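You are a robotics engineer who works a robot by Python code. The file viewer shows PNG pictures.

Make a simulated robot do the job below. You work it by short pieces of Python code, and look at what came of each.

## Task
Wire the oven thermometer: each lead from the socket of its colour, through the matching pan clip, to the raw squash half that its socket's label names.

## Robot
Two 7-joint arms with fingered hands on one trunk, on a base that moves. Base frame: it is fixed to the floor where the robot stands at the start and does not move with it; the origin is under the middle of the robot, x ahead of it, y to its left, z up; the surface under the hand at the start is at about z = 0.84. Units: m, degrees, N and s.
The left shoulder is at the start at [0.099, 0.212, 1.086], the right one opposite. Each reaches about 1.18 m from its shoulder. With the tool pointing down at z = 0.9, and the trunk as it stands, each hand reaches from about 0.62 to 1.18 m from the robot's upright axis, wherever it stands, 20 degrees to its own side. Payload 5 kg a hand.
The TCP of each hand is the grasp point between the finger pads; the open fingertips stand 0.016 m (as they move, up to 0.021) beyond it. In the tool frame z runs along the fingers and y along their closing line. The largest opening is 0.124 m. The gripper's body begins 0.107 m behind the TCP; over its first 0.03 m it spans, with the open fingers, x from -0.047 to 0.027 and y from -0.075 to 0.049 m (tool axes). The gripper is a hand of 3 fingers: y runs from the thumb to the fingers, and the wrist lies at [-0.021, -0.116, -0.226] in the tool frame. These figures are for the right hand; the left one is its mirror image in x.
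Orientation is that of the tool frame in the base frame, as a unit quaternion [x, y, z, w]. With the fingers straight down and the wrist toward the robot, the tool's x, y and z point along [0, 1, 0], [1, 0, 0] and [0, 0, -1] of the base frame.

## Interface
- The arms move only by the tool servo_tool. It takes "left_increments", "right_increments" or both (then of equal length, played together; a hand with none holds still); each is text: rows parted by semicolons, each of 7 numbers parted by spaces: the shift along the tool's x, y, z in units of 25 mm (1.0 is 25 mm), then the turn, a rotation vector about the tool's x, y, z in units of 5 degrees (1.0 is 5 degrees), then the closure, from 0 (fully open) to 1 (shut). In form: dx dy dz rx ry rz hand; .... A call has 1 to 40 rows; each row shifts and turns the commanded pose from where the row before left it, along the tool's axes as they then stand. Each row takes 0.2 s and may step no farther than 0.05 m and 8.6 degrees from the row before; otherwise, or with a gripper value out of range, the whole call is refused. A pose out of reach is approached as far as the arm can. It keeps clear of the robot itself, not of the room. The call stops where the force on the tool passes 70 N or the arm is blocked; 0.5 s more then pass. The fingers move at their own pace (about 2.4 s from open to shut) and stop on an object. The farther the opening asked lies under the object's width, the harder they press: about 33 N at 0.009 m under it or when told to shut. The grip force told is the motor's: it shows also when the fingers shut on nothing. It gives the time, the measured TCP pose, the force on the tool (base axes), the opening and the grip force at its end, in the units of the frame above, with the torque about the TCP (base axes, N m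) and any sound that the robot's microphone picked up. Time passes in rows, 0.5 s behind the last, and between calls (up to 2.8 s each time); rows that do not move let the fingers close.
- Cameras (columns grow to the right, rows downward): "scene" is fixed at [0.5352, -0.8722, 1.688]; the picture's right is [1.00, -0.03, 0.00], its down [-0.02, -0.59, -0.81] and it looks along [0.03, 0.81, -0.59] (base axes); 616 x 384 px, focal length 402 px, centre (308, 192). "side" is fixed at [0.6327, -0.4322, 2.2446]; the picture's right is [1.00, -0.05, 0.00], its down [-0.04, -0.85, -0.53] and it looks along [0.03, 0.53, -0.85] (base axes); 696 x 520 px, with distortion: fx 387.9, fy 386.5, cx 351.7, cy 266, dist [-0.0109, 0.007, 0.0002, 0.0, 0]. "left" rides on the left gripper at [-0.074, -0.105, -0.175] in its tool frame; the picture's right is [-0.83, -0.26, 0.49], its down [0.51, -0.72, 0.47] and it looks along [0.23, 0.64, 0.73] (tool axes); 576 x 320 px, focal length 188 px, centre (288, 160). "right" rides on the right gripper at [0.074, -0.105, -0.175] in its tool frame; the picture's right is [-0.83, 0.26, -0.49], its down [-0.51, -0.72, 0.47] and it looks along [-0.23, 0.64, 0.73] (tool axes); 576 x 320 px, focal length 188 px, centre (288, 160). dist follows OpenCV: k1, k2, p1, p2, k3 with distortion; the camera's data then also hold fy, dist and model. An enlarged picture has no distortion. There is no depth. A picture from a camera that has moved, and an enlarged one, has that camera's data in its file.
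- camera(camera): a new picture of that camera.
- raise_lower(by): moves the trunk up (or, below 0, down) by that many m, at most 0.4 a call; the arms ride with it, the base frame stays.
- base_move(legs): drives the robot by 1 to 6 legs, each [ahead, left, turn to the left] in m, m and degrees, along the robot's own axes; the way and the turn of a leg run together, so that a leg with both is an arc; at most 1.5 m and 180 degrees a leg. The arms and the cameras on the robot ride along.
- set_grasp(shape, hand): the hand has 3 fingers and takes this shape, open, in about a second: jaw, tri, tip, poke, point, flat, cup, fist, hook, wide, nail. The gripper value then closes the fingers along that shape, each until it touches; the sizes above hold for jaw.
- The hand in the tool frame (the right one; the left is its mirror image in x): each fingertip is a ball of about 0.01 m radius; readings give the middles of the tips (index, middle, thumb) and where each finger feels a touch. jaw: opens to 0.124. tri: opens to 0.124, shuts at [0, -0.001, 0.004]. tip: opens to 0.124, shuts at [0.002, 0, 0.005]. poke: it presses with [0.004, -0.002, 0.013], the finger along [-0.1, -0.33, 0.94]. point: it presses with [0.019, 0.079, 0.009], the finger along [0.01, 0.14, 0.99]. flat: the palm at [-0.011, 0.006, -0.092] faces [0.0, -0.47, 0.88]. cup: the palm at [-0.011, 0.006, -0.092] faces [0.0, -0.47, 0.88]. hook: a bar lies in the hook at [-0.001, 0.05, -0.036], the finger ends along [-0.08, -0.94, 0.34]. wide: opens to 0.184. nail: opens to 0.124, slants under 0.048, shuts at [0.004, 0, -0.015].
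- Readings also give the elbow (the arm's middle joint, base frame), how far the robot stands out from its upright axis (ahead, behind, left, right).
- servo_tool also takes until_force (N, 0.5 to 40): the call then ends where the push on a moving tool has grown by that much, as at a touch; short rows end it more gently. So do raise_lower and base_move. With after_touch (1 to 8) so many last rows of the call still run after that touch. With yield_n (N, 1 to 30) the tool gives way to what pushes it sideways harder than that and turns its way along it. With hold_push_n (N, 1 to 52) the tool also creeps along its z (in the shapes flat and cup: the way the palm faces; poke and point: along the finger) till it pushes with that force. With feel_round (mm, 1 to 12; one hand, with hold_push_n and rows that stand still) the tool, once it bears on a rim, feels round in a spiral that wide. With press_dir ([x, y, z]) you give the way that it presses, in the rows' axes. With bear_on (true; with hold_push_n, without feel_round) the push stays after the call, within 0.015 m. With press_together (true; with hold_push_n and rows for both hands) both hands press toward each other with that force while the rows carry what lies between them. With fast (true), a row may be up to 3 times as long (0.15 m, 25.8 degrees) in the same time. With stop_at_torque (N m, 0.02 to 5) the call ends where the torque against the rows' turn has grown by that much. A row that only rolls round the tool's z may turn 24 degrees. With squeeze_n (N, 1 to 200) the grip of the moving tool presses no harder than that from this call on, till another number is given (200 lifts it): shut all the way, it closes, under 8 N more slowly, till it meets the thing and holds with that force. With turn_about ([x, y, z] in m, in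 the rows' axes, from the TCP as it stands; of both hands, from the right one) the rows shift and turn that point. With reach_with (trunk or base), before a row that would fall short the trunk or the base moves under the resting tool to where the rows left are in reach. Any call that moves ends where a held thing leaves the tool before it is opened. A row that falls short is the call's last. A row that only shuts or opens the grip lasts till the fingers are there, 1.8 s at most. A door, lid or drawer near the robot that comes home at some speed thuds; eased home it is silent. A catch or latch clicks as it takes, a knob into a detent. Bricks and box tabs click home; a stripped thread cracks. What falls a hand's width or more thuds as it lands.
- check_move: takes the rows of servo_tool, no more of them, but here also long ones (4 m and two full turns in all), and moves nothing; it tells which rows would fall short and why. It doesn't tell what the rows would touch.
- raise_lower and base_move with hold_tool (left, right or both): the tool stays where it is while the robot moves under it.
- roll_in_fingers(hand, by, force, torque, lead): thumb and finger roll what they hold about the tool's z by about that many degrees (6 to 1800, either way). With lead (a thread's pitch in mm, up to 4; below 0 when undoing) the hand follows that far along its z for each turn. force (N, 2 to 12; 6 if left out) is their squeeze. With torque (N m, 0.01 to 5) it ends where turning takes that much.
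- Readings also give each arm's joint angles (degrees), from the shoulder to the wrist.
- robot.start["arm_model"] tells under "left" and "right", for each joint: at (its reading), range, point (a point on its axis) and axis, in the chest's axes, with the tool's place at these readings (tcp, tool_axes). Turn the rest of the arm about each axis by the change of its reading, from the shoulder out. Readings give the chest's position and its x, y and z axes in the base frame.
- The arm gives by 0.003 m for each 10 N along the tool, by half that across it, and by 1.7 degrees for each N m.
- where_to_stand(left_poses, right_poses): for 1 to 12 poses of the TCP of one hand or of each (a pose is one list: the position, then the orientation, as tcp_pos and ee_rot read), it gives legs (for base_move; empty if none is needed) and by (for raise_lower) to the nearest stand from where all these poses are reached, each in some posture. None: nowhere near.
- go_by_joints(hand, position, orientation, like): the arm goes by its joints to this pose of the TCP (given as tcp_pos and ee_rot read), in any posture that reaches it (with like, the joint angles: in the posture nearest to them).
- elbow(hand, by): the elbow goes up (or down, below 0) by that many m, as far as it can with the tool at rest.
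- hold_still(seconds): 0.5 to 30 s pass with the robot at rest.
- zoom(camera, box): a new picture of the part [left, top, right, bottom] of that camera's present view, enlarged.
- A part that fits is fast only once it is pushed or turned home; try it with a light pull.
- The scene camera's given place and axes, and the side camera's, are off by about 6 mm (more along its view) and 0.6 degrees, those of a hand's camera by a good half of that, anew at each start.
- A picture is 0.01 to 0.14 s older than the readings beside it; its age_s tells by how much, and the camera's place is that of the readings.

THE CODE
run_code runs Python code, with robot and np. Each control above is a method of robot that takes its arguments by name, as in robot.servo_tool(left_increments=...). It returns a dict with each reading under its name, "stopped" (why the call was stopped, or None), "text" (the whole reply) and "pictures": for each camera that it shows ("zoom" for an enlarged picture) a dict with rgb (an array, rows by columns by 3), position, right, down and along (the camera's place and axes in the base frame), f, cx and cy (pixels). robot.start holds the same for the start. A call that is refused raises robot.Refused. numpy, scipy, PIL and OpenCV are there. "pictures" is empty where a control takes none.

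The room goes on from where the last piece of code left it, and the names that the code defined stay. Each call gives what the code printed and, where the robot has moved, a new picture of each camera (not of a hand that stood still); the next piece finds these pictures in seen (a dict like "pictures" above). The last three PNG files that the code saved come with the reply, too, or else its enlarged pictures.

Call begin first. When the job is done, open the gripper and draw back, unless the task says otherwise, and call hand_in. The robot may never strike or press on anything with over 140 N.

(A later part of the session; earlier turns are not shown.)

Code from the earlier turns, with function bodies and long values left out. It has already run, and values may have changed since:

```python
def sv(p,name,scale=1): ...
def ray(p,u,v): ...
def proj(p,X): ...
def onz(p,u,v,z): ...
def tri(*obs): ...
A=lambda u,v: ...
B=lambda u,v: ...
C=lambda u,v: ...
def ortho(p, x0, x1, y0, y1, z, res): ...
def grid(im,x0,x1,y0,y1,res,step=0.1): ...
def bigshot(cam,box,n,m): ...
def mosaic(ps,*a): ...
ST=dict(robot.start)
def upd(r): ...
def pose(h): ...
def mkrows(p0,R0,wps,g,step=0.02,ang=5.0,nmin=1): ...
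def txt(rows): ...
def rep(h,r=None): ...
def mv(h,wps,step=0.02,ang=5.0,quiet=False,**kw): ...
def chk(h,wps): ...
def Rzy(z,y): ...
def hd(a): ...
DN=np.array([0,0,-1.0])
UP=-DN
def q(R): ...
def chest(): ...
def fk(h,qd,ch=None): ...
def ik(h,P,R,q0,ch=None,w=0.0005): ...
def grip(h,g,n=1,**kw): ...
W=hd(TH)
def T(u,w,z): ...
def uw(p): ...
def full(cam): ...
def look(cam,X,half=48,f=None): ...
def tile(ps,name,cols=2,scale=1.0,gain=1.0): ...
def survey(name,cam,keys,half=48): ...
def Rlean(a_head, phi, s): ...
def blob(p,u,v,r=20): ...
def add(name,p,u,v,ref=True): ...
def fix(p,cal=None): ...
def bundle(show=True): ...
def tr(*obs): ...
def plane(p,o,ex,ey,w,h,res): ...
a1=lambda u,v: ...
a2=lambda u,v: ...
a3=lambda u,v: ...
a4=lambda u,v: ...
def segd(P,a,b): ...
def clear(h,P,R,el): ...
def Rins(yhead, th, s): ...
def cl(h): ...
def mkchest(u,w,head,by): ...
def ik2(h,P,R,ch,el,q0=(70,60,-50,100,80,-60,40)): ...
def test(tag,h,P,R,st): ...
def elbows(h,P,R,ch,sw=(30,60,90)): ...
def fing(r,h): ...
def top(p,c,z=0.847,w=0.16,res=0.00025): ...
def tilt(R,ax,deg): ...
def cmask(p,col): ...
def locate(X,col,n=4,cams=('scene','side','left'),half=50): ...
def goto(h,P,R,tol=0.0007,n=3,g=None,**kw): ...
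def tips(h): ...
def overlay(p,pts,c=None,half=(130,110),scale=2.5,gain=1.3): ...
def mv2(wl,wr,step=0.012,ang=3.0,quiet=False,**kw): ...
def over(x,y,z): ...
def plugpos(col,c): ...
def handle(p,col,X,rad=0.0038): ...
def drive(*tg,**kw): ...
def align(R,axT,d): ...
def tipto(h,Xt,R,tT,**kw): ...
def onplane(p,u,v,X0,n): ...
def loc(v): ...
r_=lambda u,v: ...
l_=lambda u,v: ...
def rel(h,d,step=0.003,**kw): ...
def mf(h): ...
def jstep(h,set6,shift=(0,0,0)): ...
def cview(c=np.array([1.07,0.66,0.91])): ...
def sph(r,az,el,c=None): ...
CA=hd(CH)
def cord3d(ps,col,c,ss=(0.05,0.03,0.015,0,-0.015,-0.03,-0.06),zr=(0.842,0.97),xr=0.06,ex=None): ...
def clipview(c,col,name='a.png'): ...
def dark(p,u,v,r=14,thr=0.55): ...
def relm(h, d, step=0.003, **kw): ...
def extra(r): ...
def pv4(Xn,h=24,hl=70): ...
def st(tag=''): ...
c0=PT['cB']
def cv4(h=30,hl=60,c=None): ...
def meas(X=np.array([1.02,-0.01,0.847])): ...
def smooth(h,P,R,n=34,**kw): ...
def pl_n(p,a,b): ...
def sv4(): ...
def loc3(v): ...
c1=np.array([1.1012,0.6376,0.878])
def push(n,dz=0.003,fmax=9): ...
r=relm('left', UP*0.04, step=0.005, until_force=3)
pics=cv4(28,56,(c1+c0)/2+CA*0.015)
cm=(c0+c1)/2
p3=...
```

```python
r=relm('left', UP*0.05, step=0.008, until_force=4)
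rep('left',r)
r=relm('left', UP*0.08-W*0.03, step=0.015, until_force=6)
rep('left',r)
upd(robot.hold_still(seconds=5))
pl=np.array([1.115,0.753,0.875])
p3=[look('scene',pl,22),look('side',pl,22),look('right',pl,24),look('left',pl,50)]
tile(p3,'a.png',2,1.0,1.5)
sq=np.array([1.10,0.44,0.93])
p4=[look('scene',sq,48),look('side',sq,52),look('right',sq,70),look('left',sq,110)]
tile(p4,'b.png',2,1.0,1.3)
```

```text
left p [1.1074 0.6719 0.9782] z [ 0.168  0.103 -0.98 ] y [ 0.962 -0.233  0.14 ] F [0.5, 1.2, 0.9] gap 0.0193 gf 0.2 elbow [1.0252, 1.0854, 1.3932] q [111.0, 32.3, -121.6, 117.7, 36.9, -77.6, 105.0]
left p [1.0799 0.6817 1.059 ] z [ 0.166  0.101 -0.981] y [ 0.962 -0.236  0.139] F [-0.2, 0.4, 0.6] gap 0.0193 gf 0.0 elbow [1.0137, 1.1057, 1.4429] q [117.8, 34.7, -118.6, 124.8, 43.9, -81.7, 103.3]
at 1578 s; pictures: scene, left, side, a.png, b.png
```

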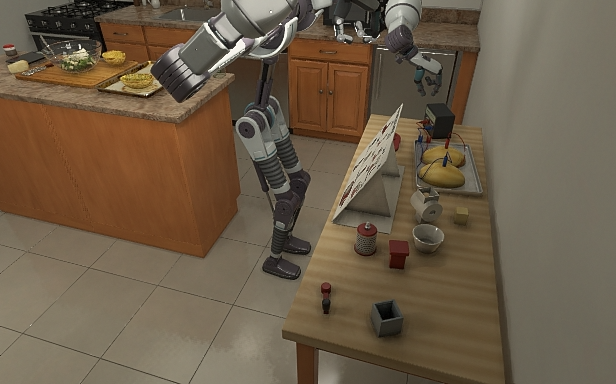

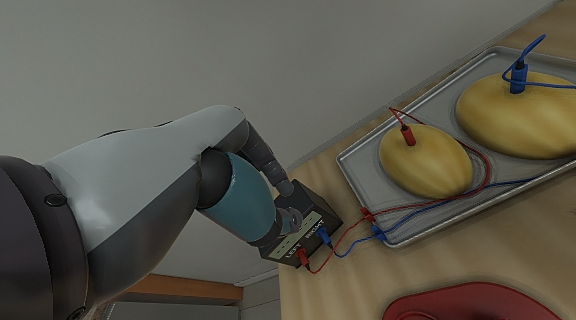

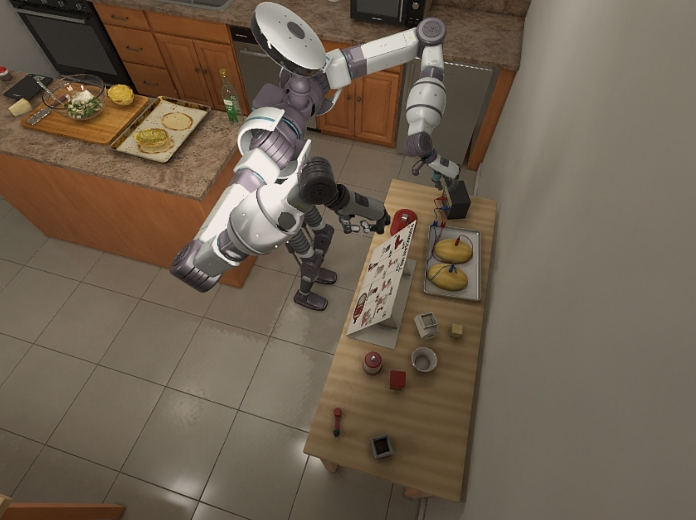

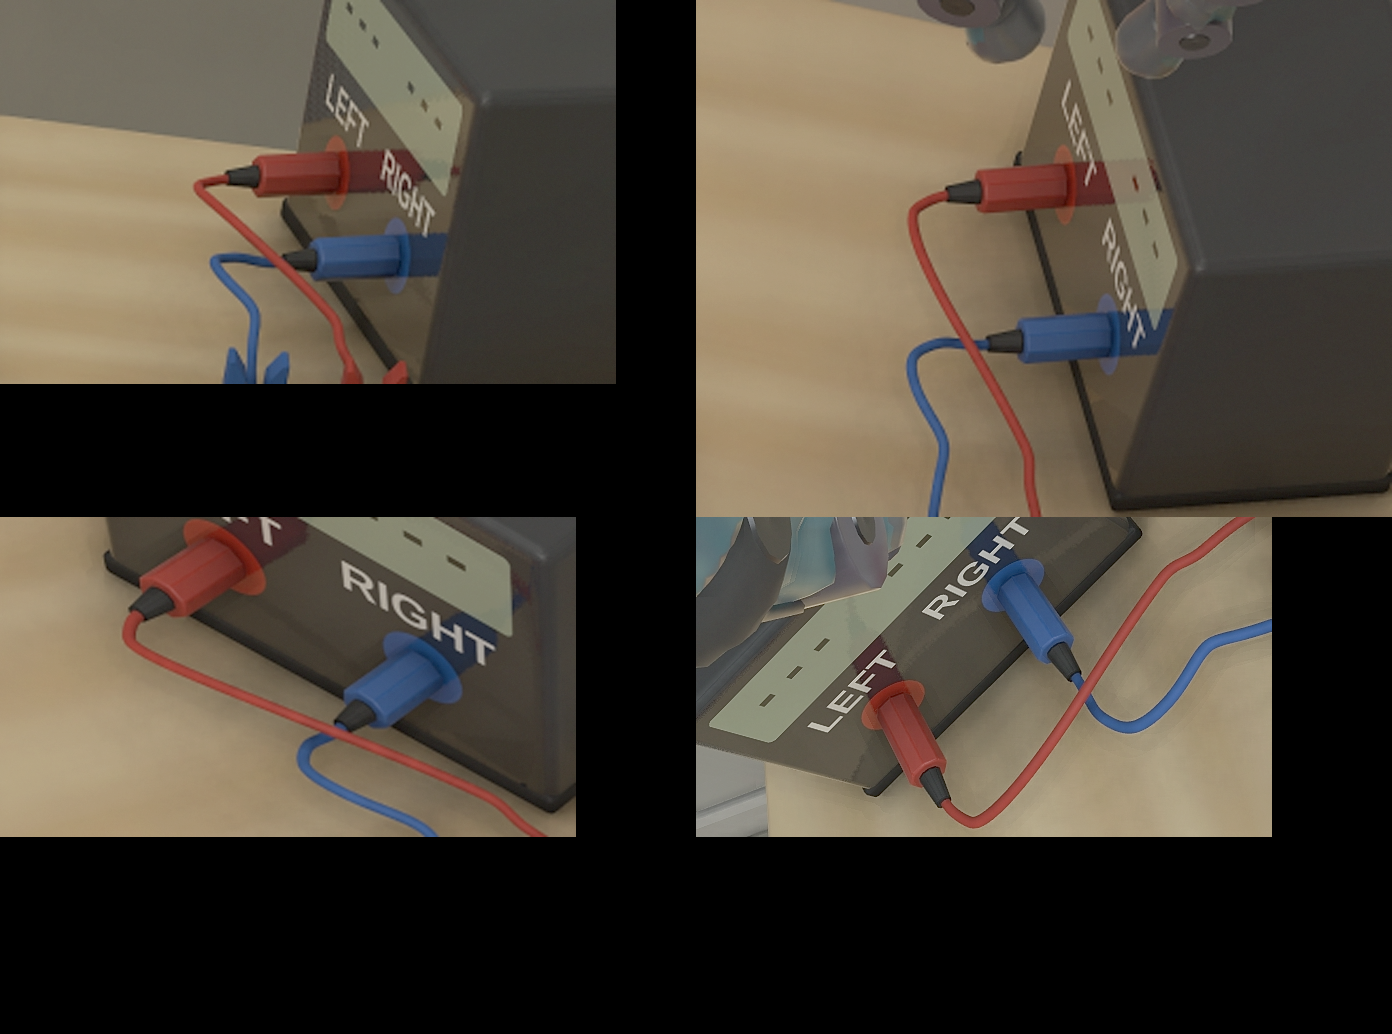

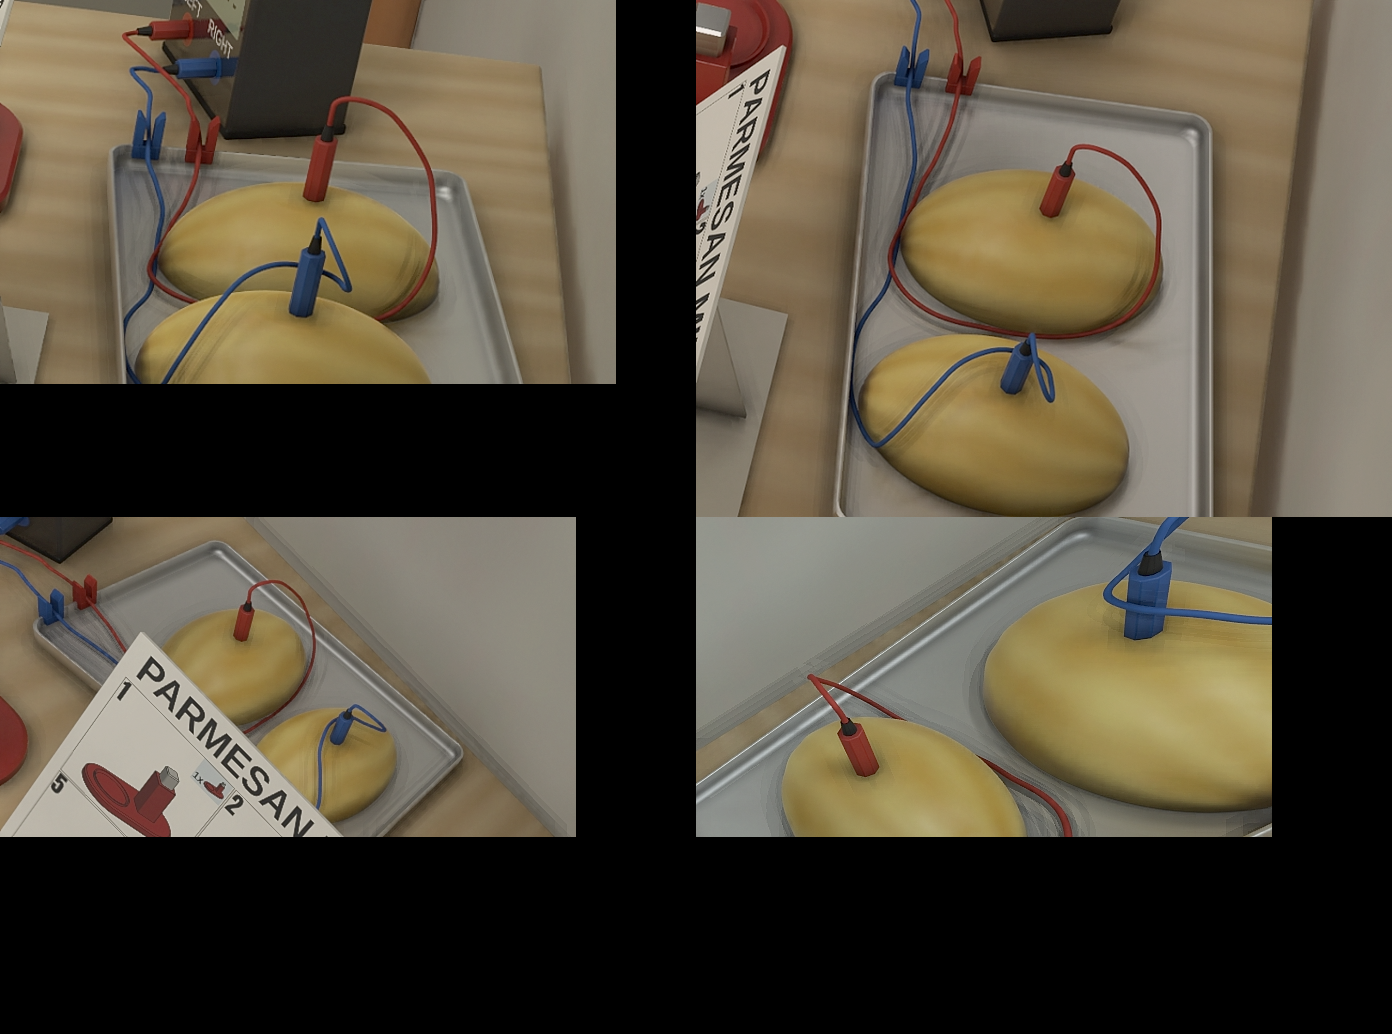

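```python
P,R=pose('left'); print(uw(P))
tgt=T(1.15,0.66,1.38); print(tgt)
mid=P+UP*0.12
print(chk('left',[(mid,R),(tgt,R)])['text'][:600])
rep('right')
```

```text
[0.9962 0.7993 1.0588]
[0.9984 0.8725 1.38  ]
every row is in reach
left fingertips at the last pose, as now bent (base frame): [[1.017, 0.869, 1.377], [0.988, 0.883, 1.437], [0.98, 0.88, 1.374]]
right p [0.7017 0.22   1.3833] z [-0.001 -0.01  -1.   ] y [ 1.    -0.011 -0.001] F [-0.8, -0.9, 0.0] gap 0.0231 gf 0.0 elbow [0.2383, 0.1573, 1.3402] q [142.4, 97.5, -88.4, 122.4, 102.1, -90.3, 10.2]
at 1578 s; pictures: scene, side
```

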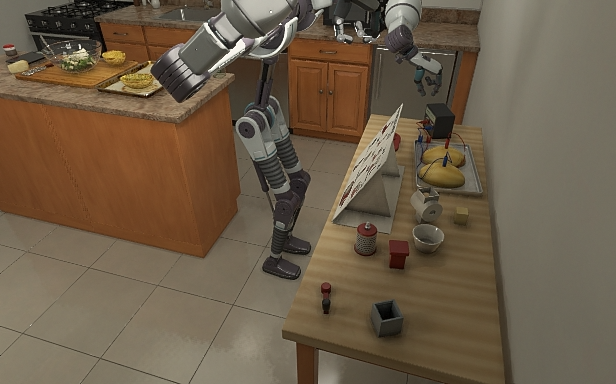

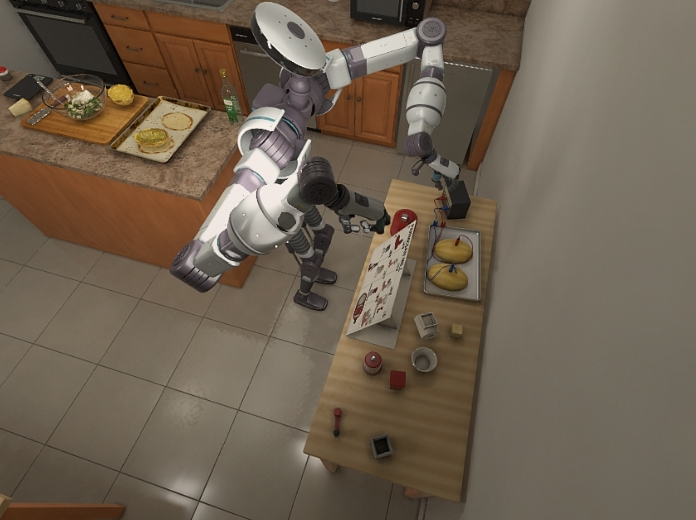

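```python
r=mv('left',[(mid,R),(tgt,R)],step=0.02)
rep('left',r)
grip('left',0.0,n=8); grip('right',0.0,n=8)
upd(robot.hold_still(seconds=10))
rep('left'); rep('right')
cm=(c0+c1)/2
ctr=np.array([1.10,0.58,0.88])
p3=[look('scene',cm+[0,0.03,0.005],22),look('side',cm+[0,0.05,0.005],30),look('scene',ctr,70),look('side',ctr,80)]
tile(p3,'a.png',2,1.0,1.4)
s0=robot.start['pictures']
now={k:full(k) for k in ('scene','side')}
a=np.hstack([np.asarray(s0['side']['rgb'])[160:510,290:520],np.asarray(now['side']['rgb'])[160:510,290:520]])
sv({'rgb':a},'b.png',3.0)
```

```text
left p [0.9996 0.8755 1.3781] z [ 0.166  0.101 -0.981] y [ 0.961 -0.238  0.138] F [-0.5, 0.6, 0.0] gap 0.0193 gf 0.1 elbow [0.8534, 1.3431, 1.5267] q [148.4, 63.9, -101.4, 138.5, 80.1, -92.5, 74.1]
left p [0.9996 0.8755 1.3781] z [ 0.166  0.101 -0.981] y [ 0.961 -0.238  0.138] F [-0.5, 0.6, 0.0] gap 0.0193 gf 0.1 elbow [0.8534, 1.3431, 1.5267] q [148.4, 63.9, -101.4, 138.5, 80.1, -92.5, 74.1]
left p [0.9994 0.8758 1.3785] z [ 0.166  0.101 -0.981] y [ 0.961 -0.238  0.138] F [0.5, 0.2, -0.5] gap 0.1111 gf 0.1 elbow [0.8534, 1.3431, 1.5267] q [148.4, 63.9, -101.4, 138.5, 80.2, -92.6, 74.1]
right p [0.7017 0.22   1.3833] z [-0.001 -0.01  -1.   ] y [ 1.    -0.011 -0.001] F [-0.3, -0.5, -0.4] gap 0.1127 gf 0.0 elbow [0.2379, 0.1593, 1.3349] q [145.4, 97.5, -92.0, 122.5, 101.7, -90.4, 10.2]
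at 1610 s; pictures: scene, right, left, side, a.png, b.png
```

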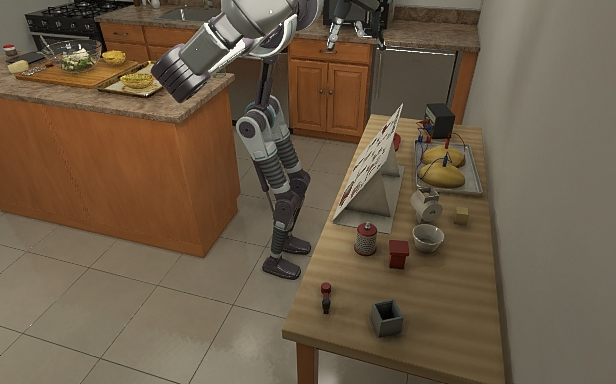

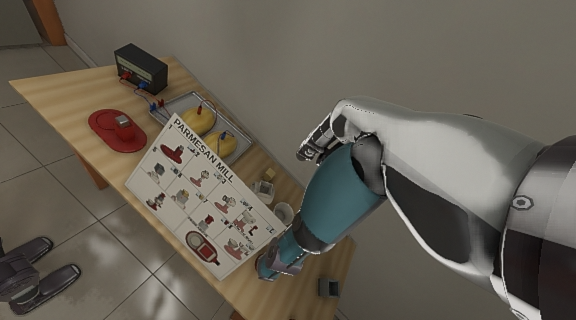

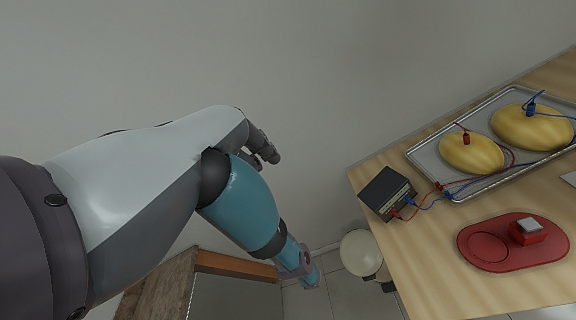

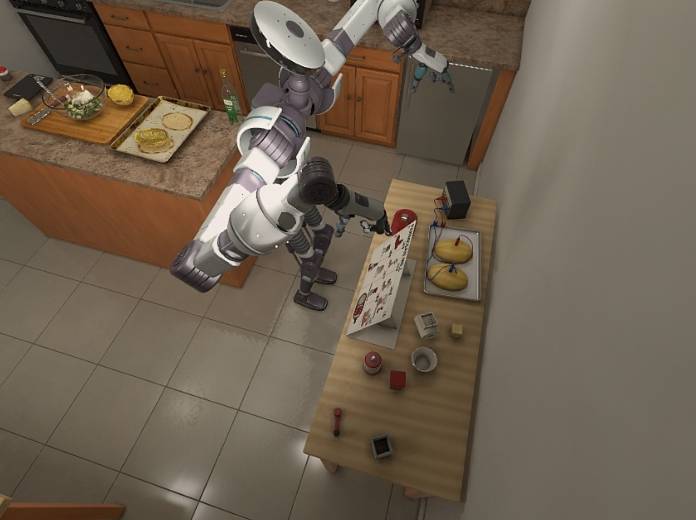

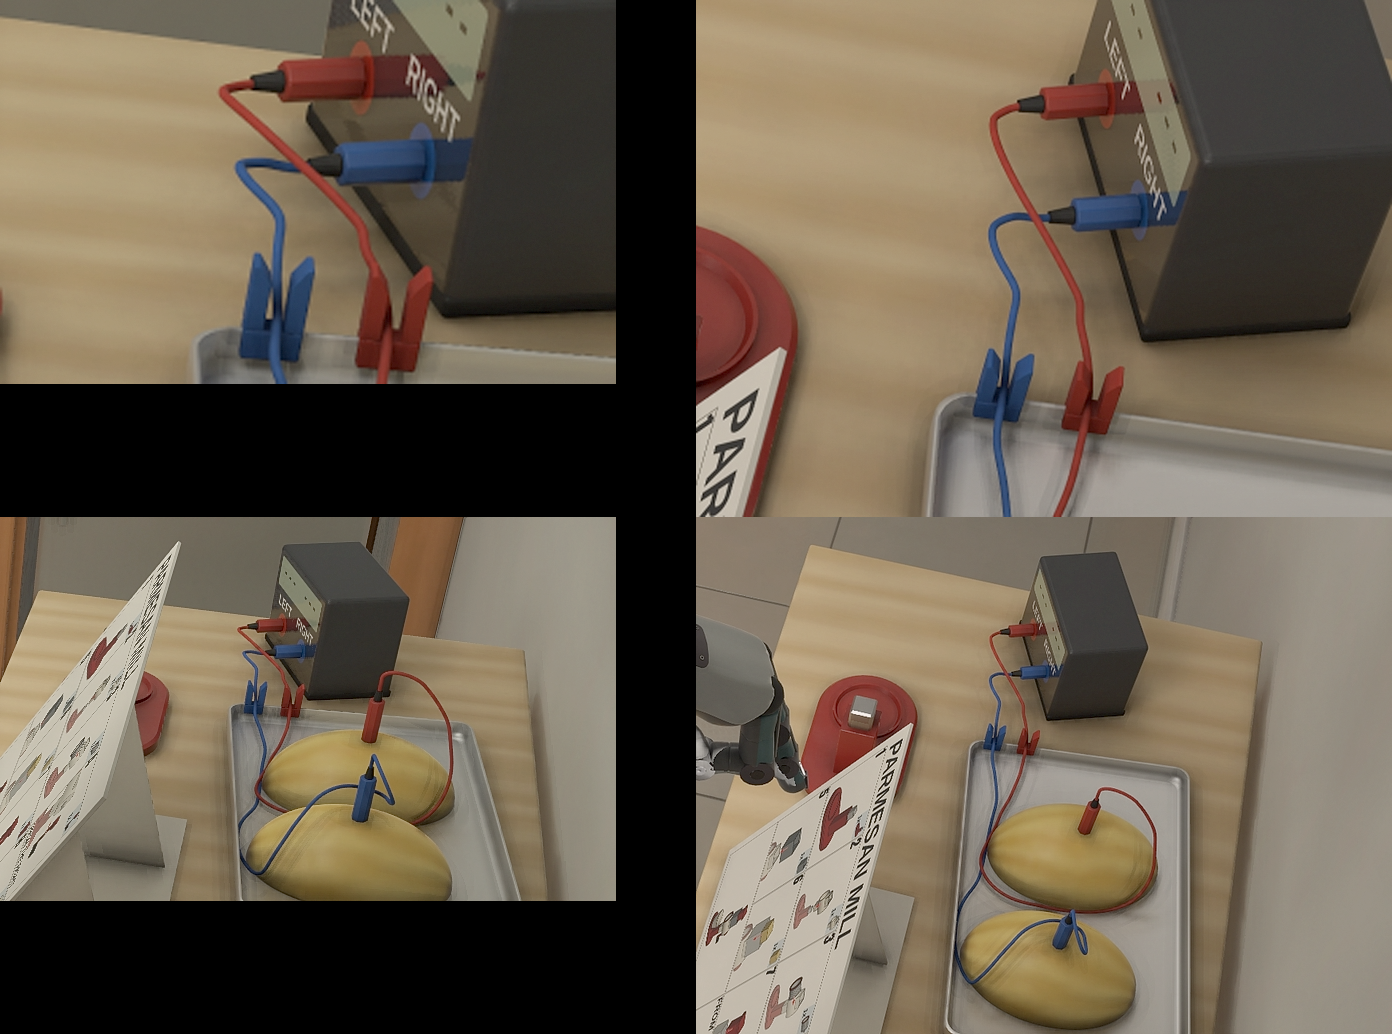

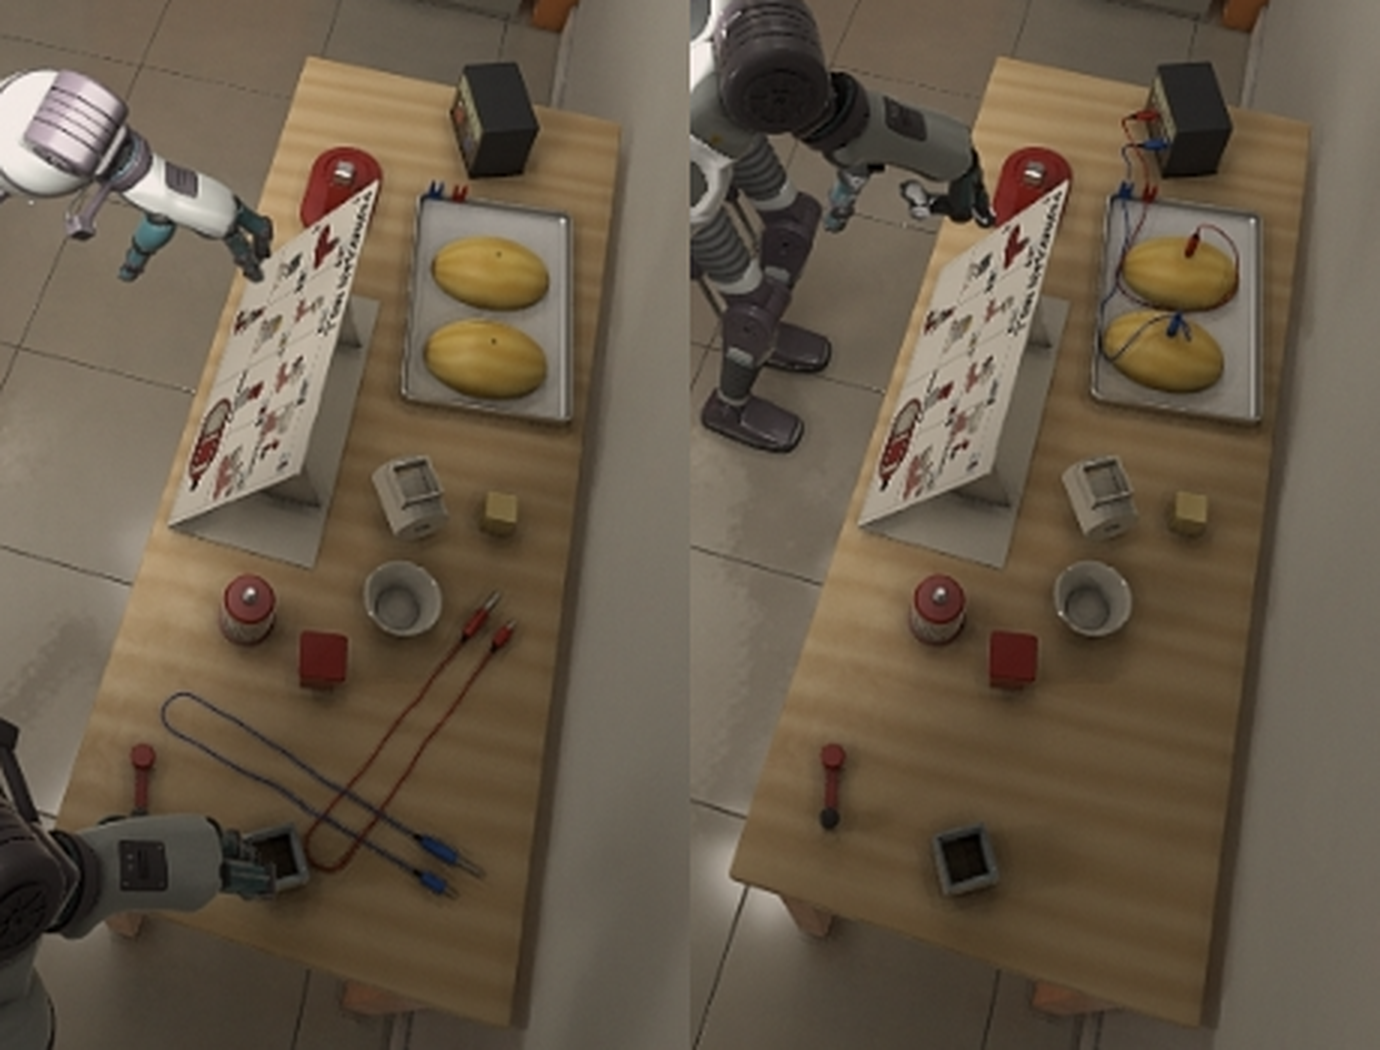

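Request:
hand_in()

```text
Handed in.
```

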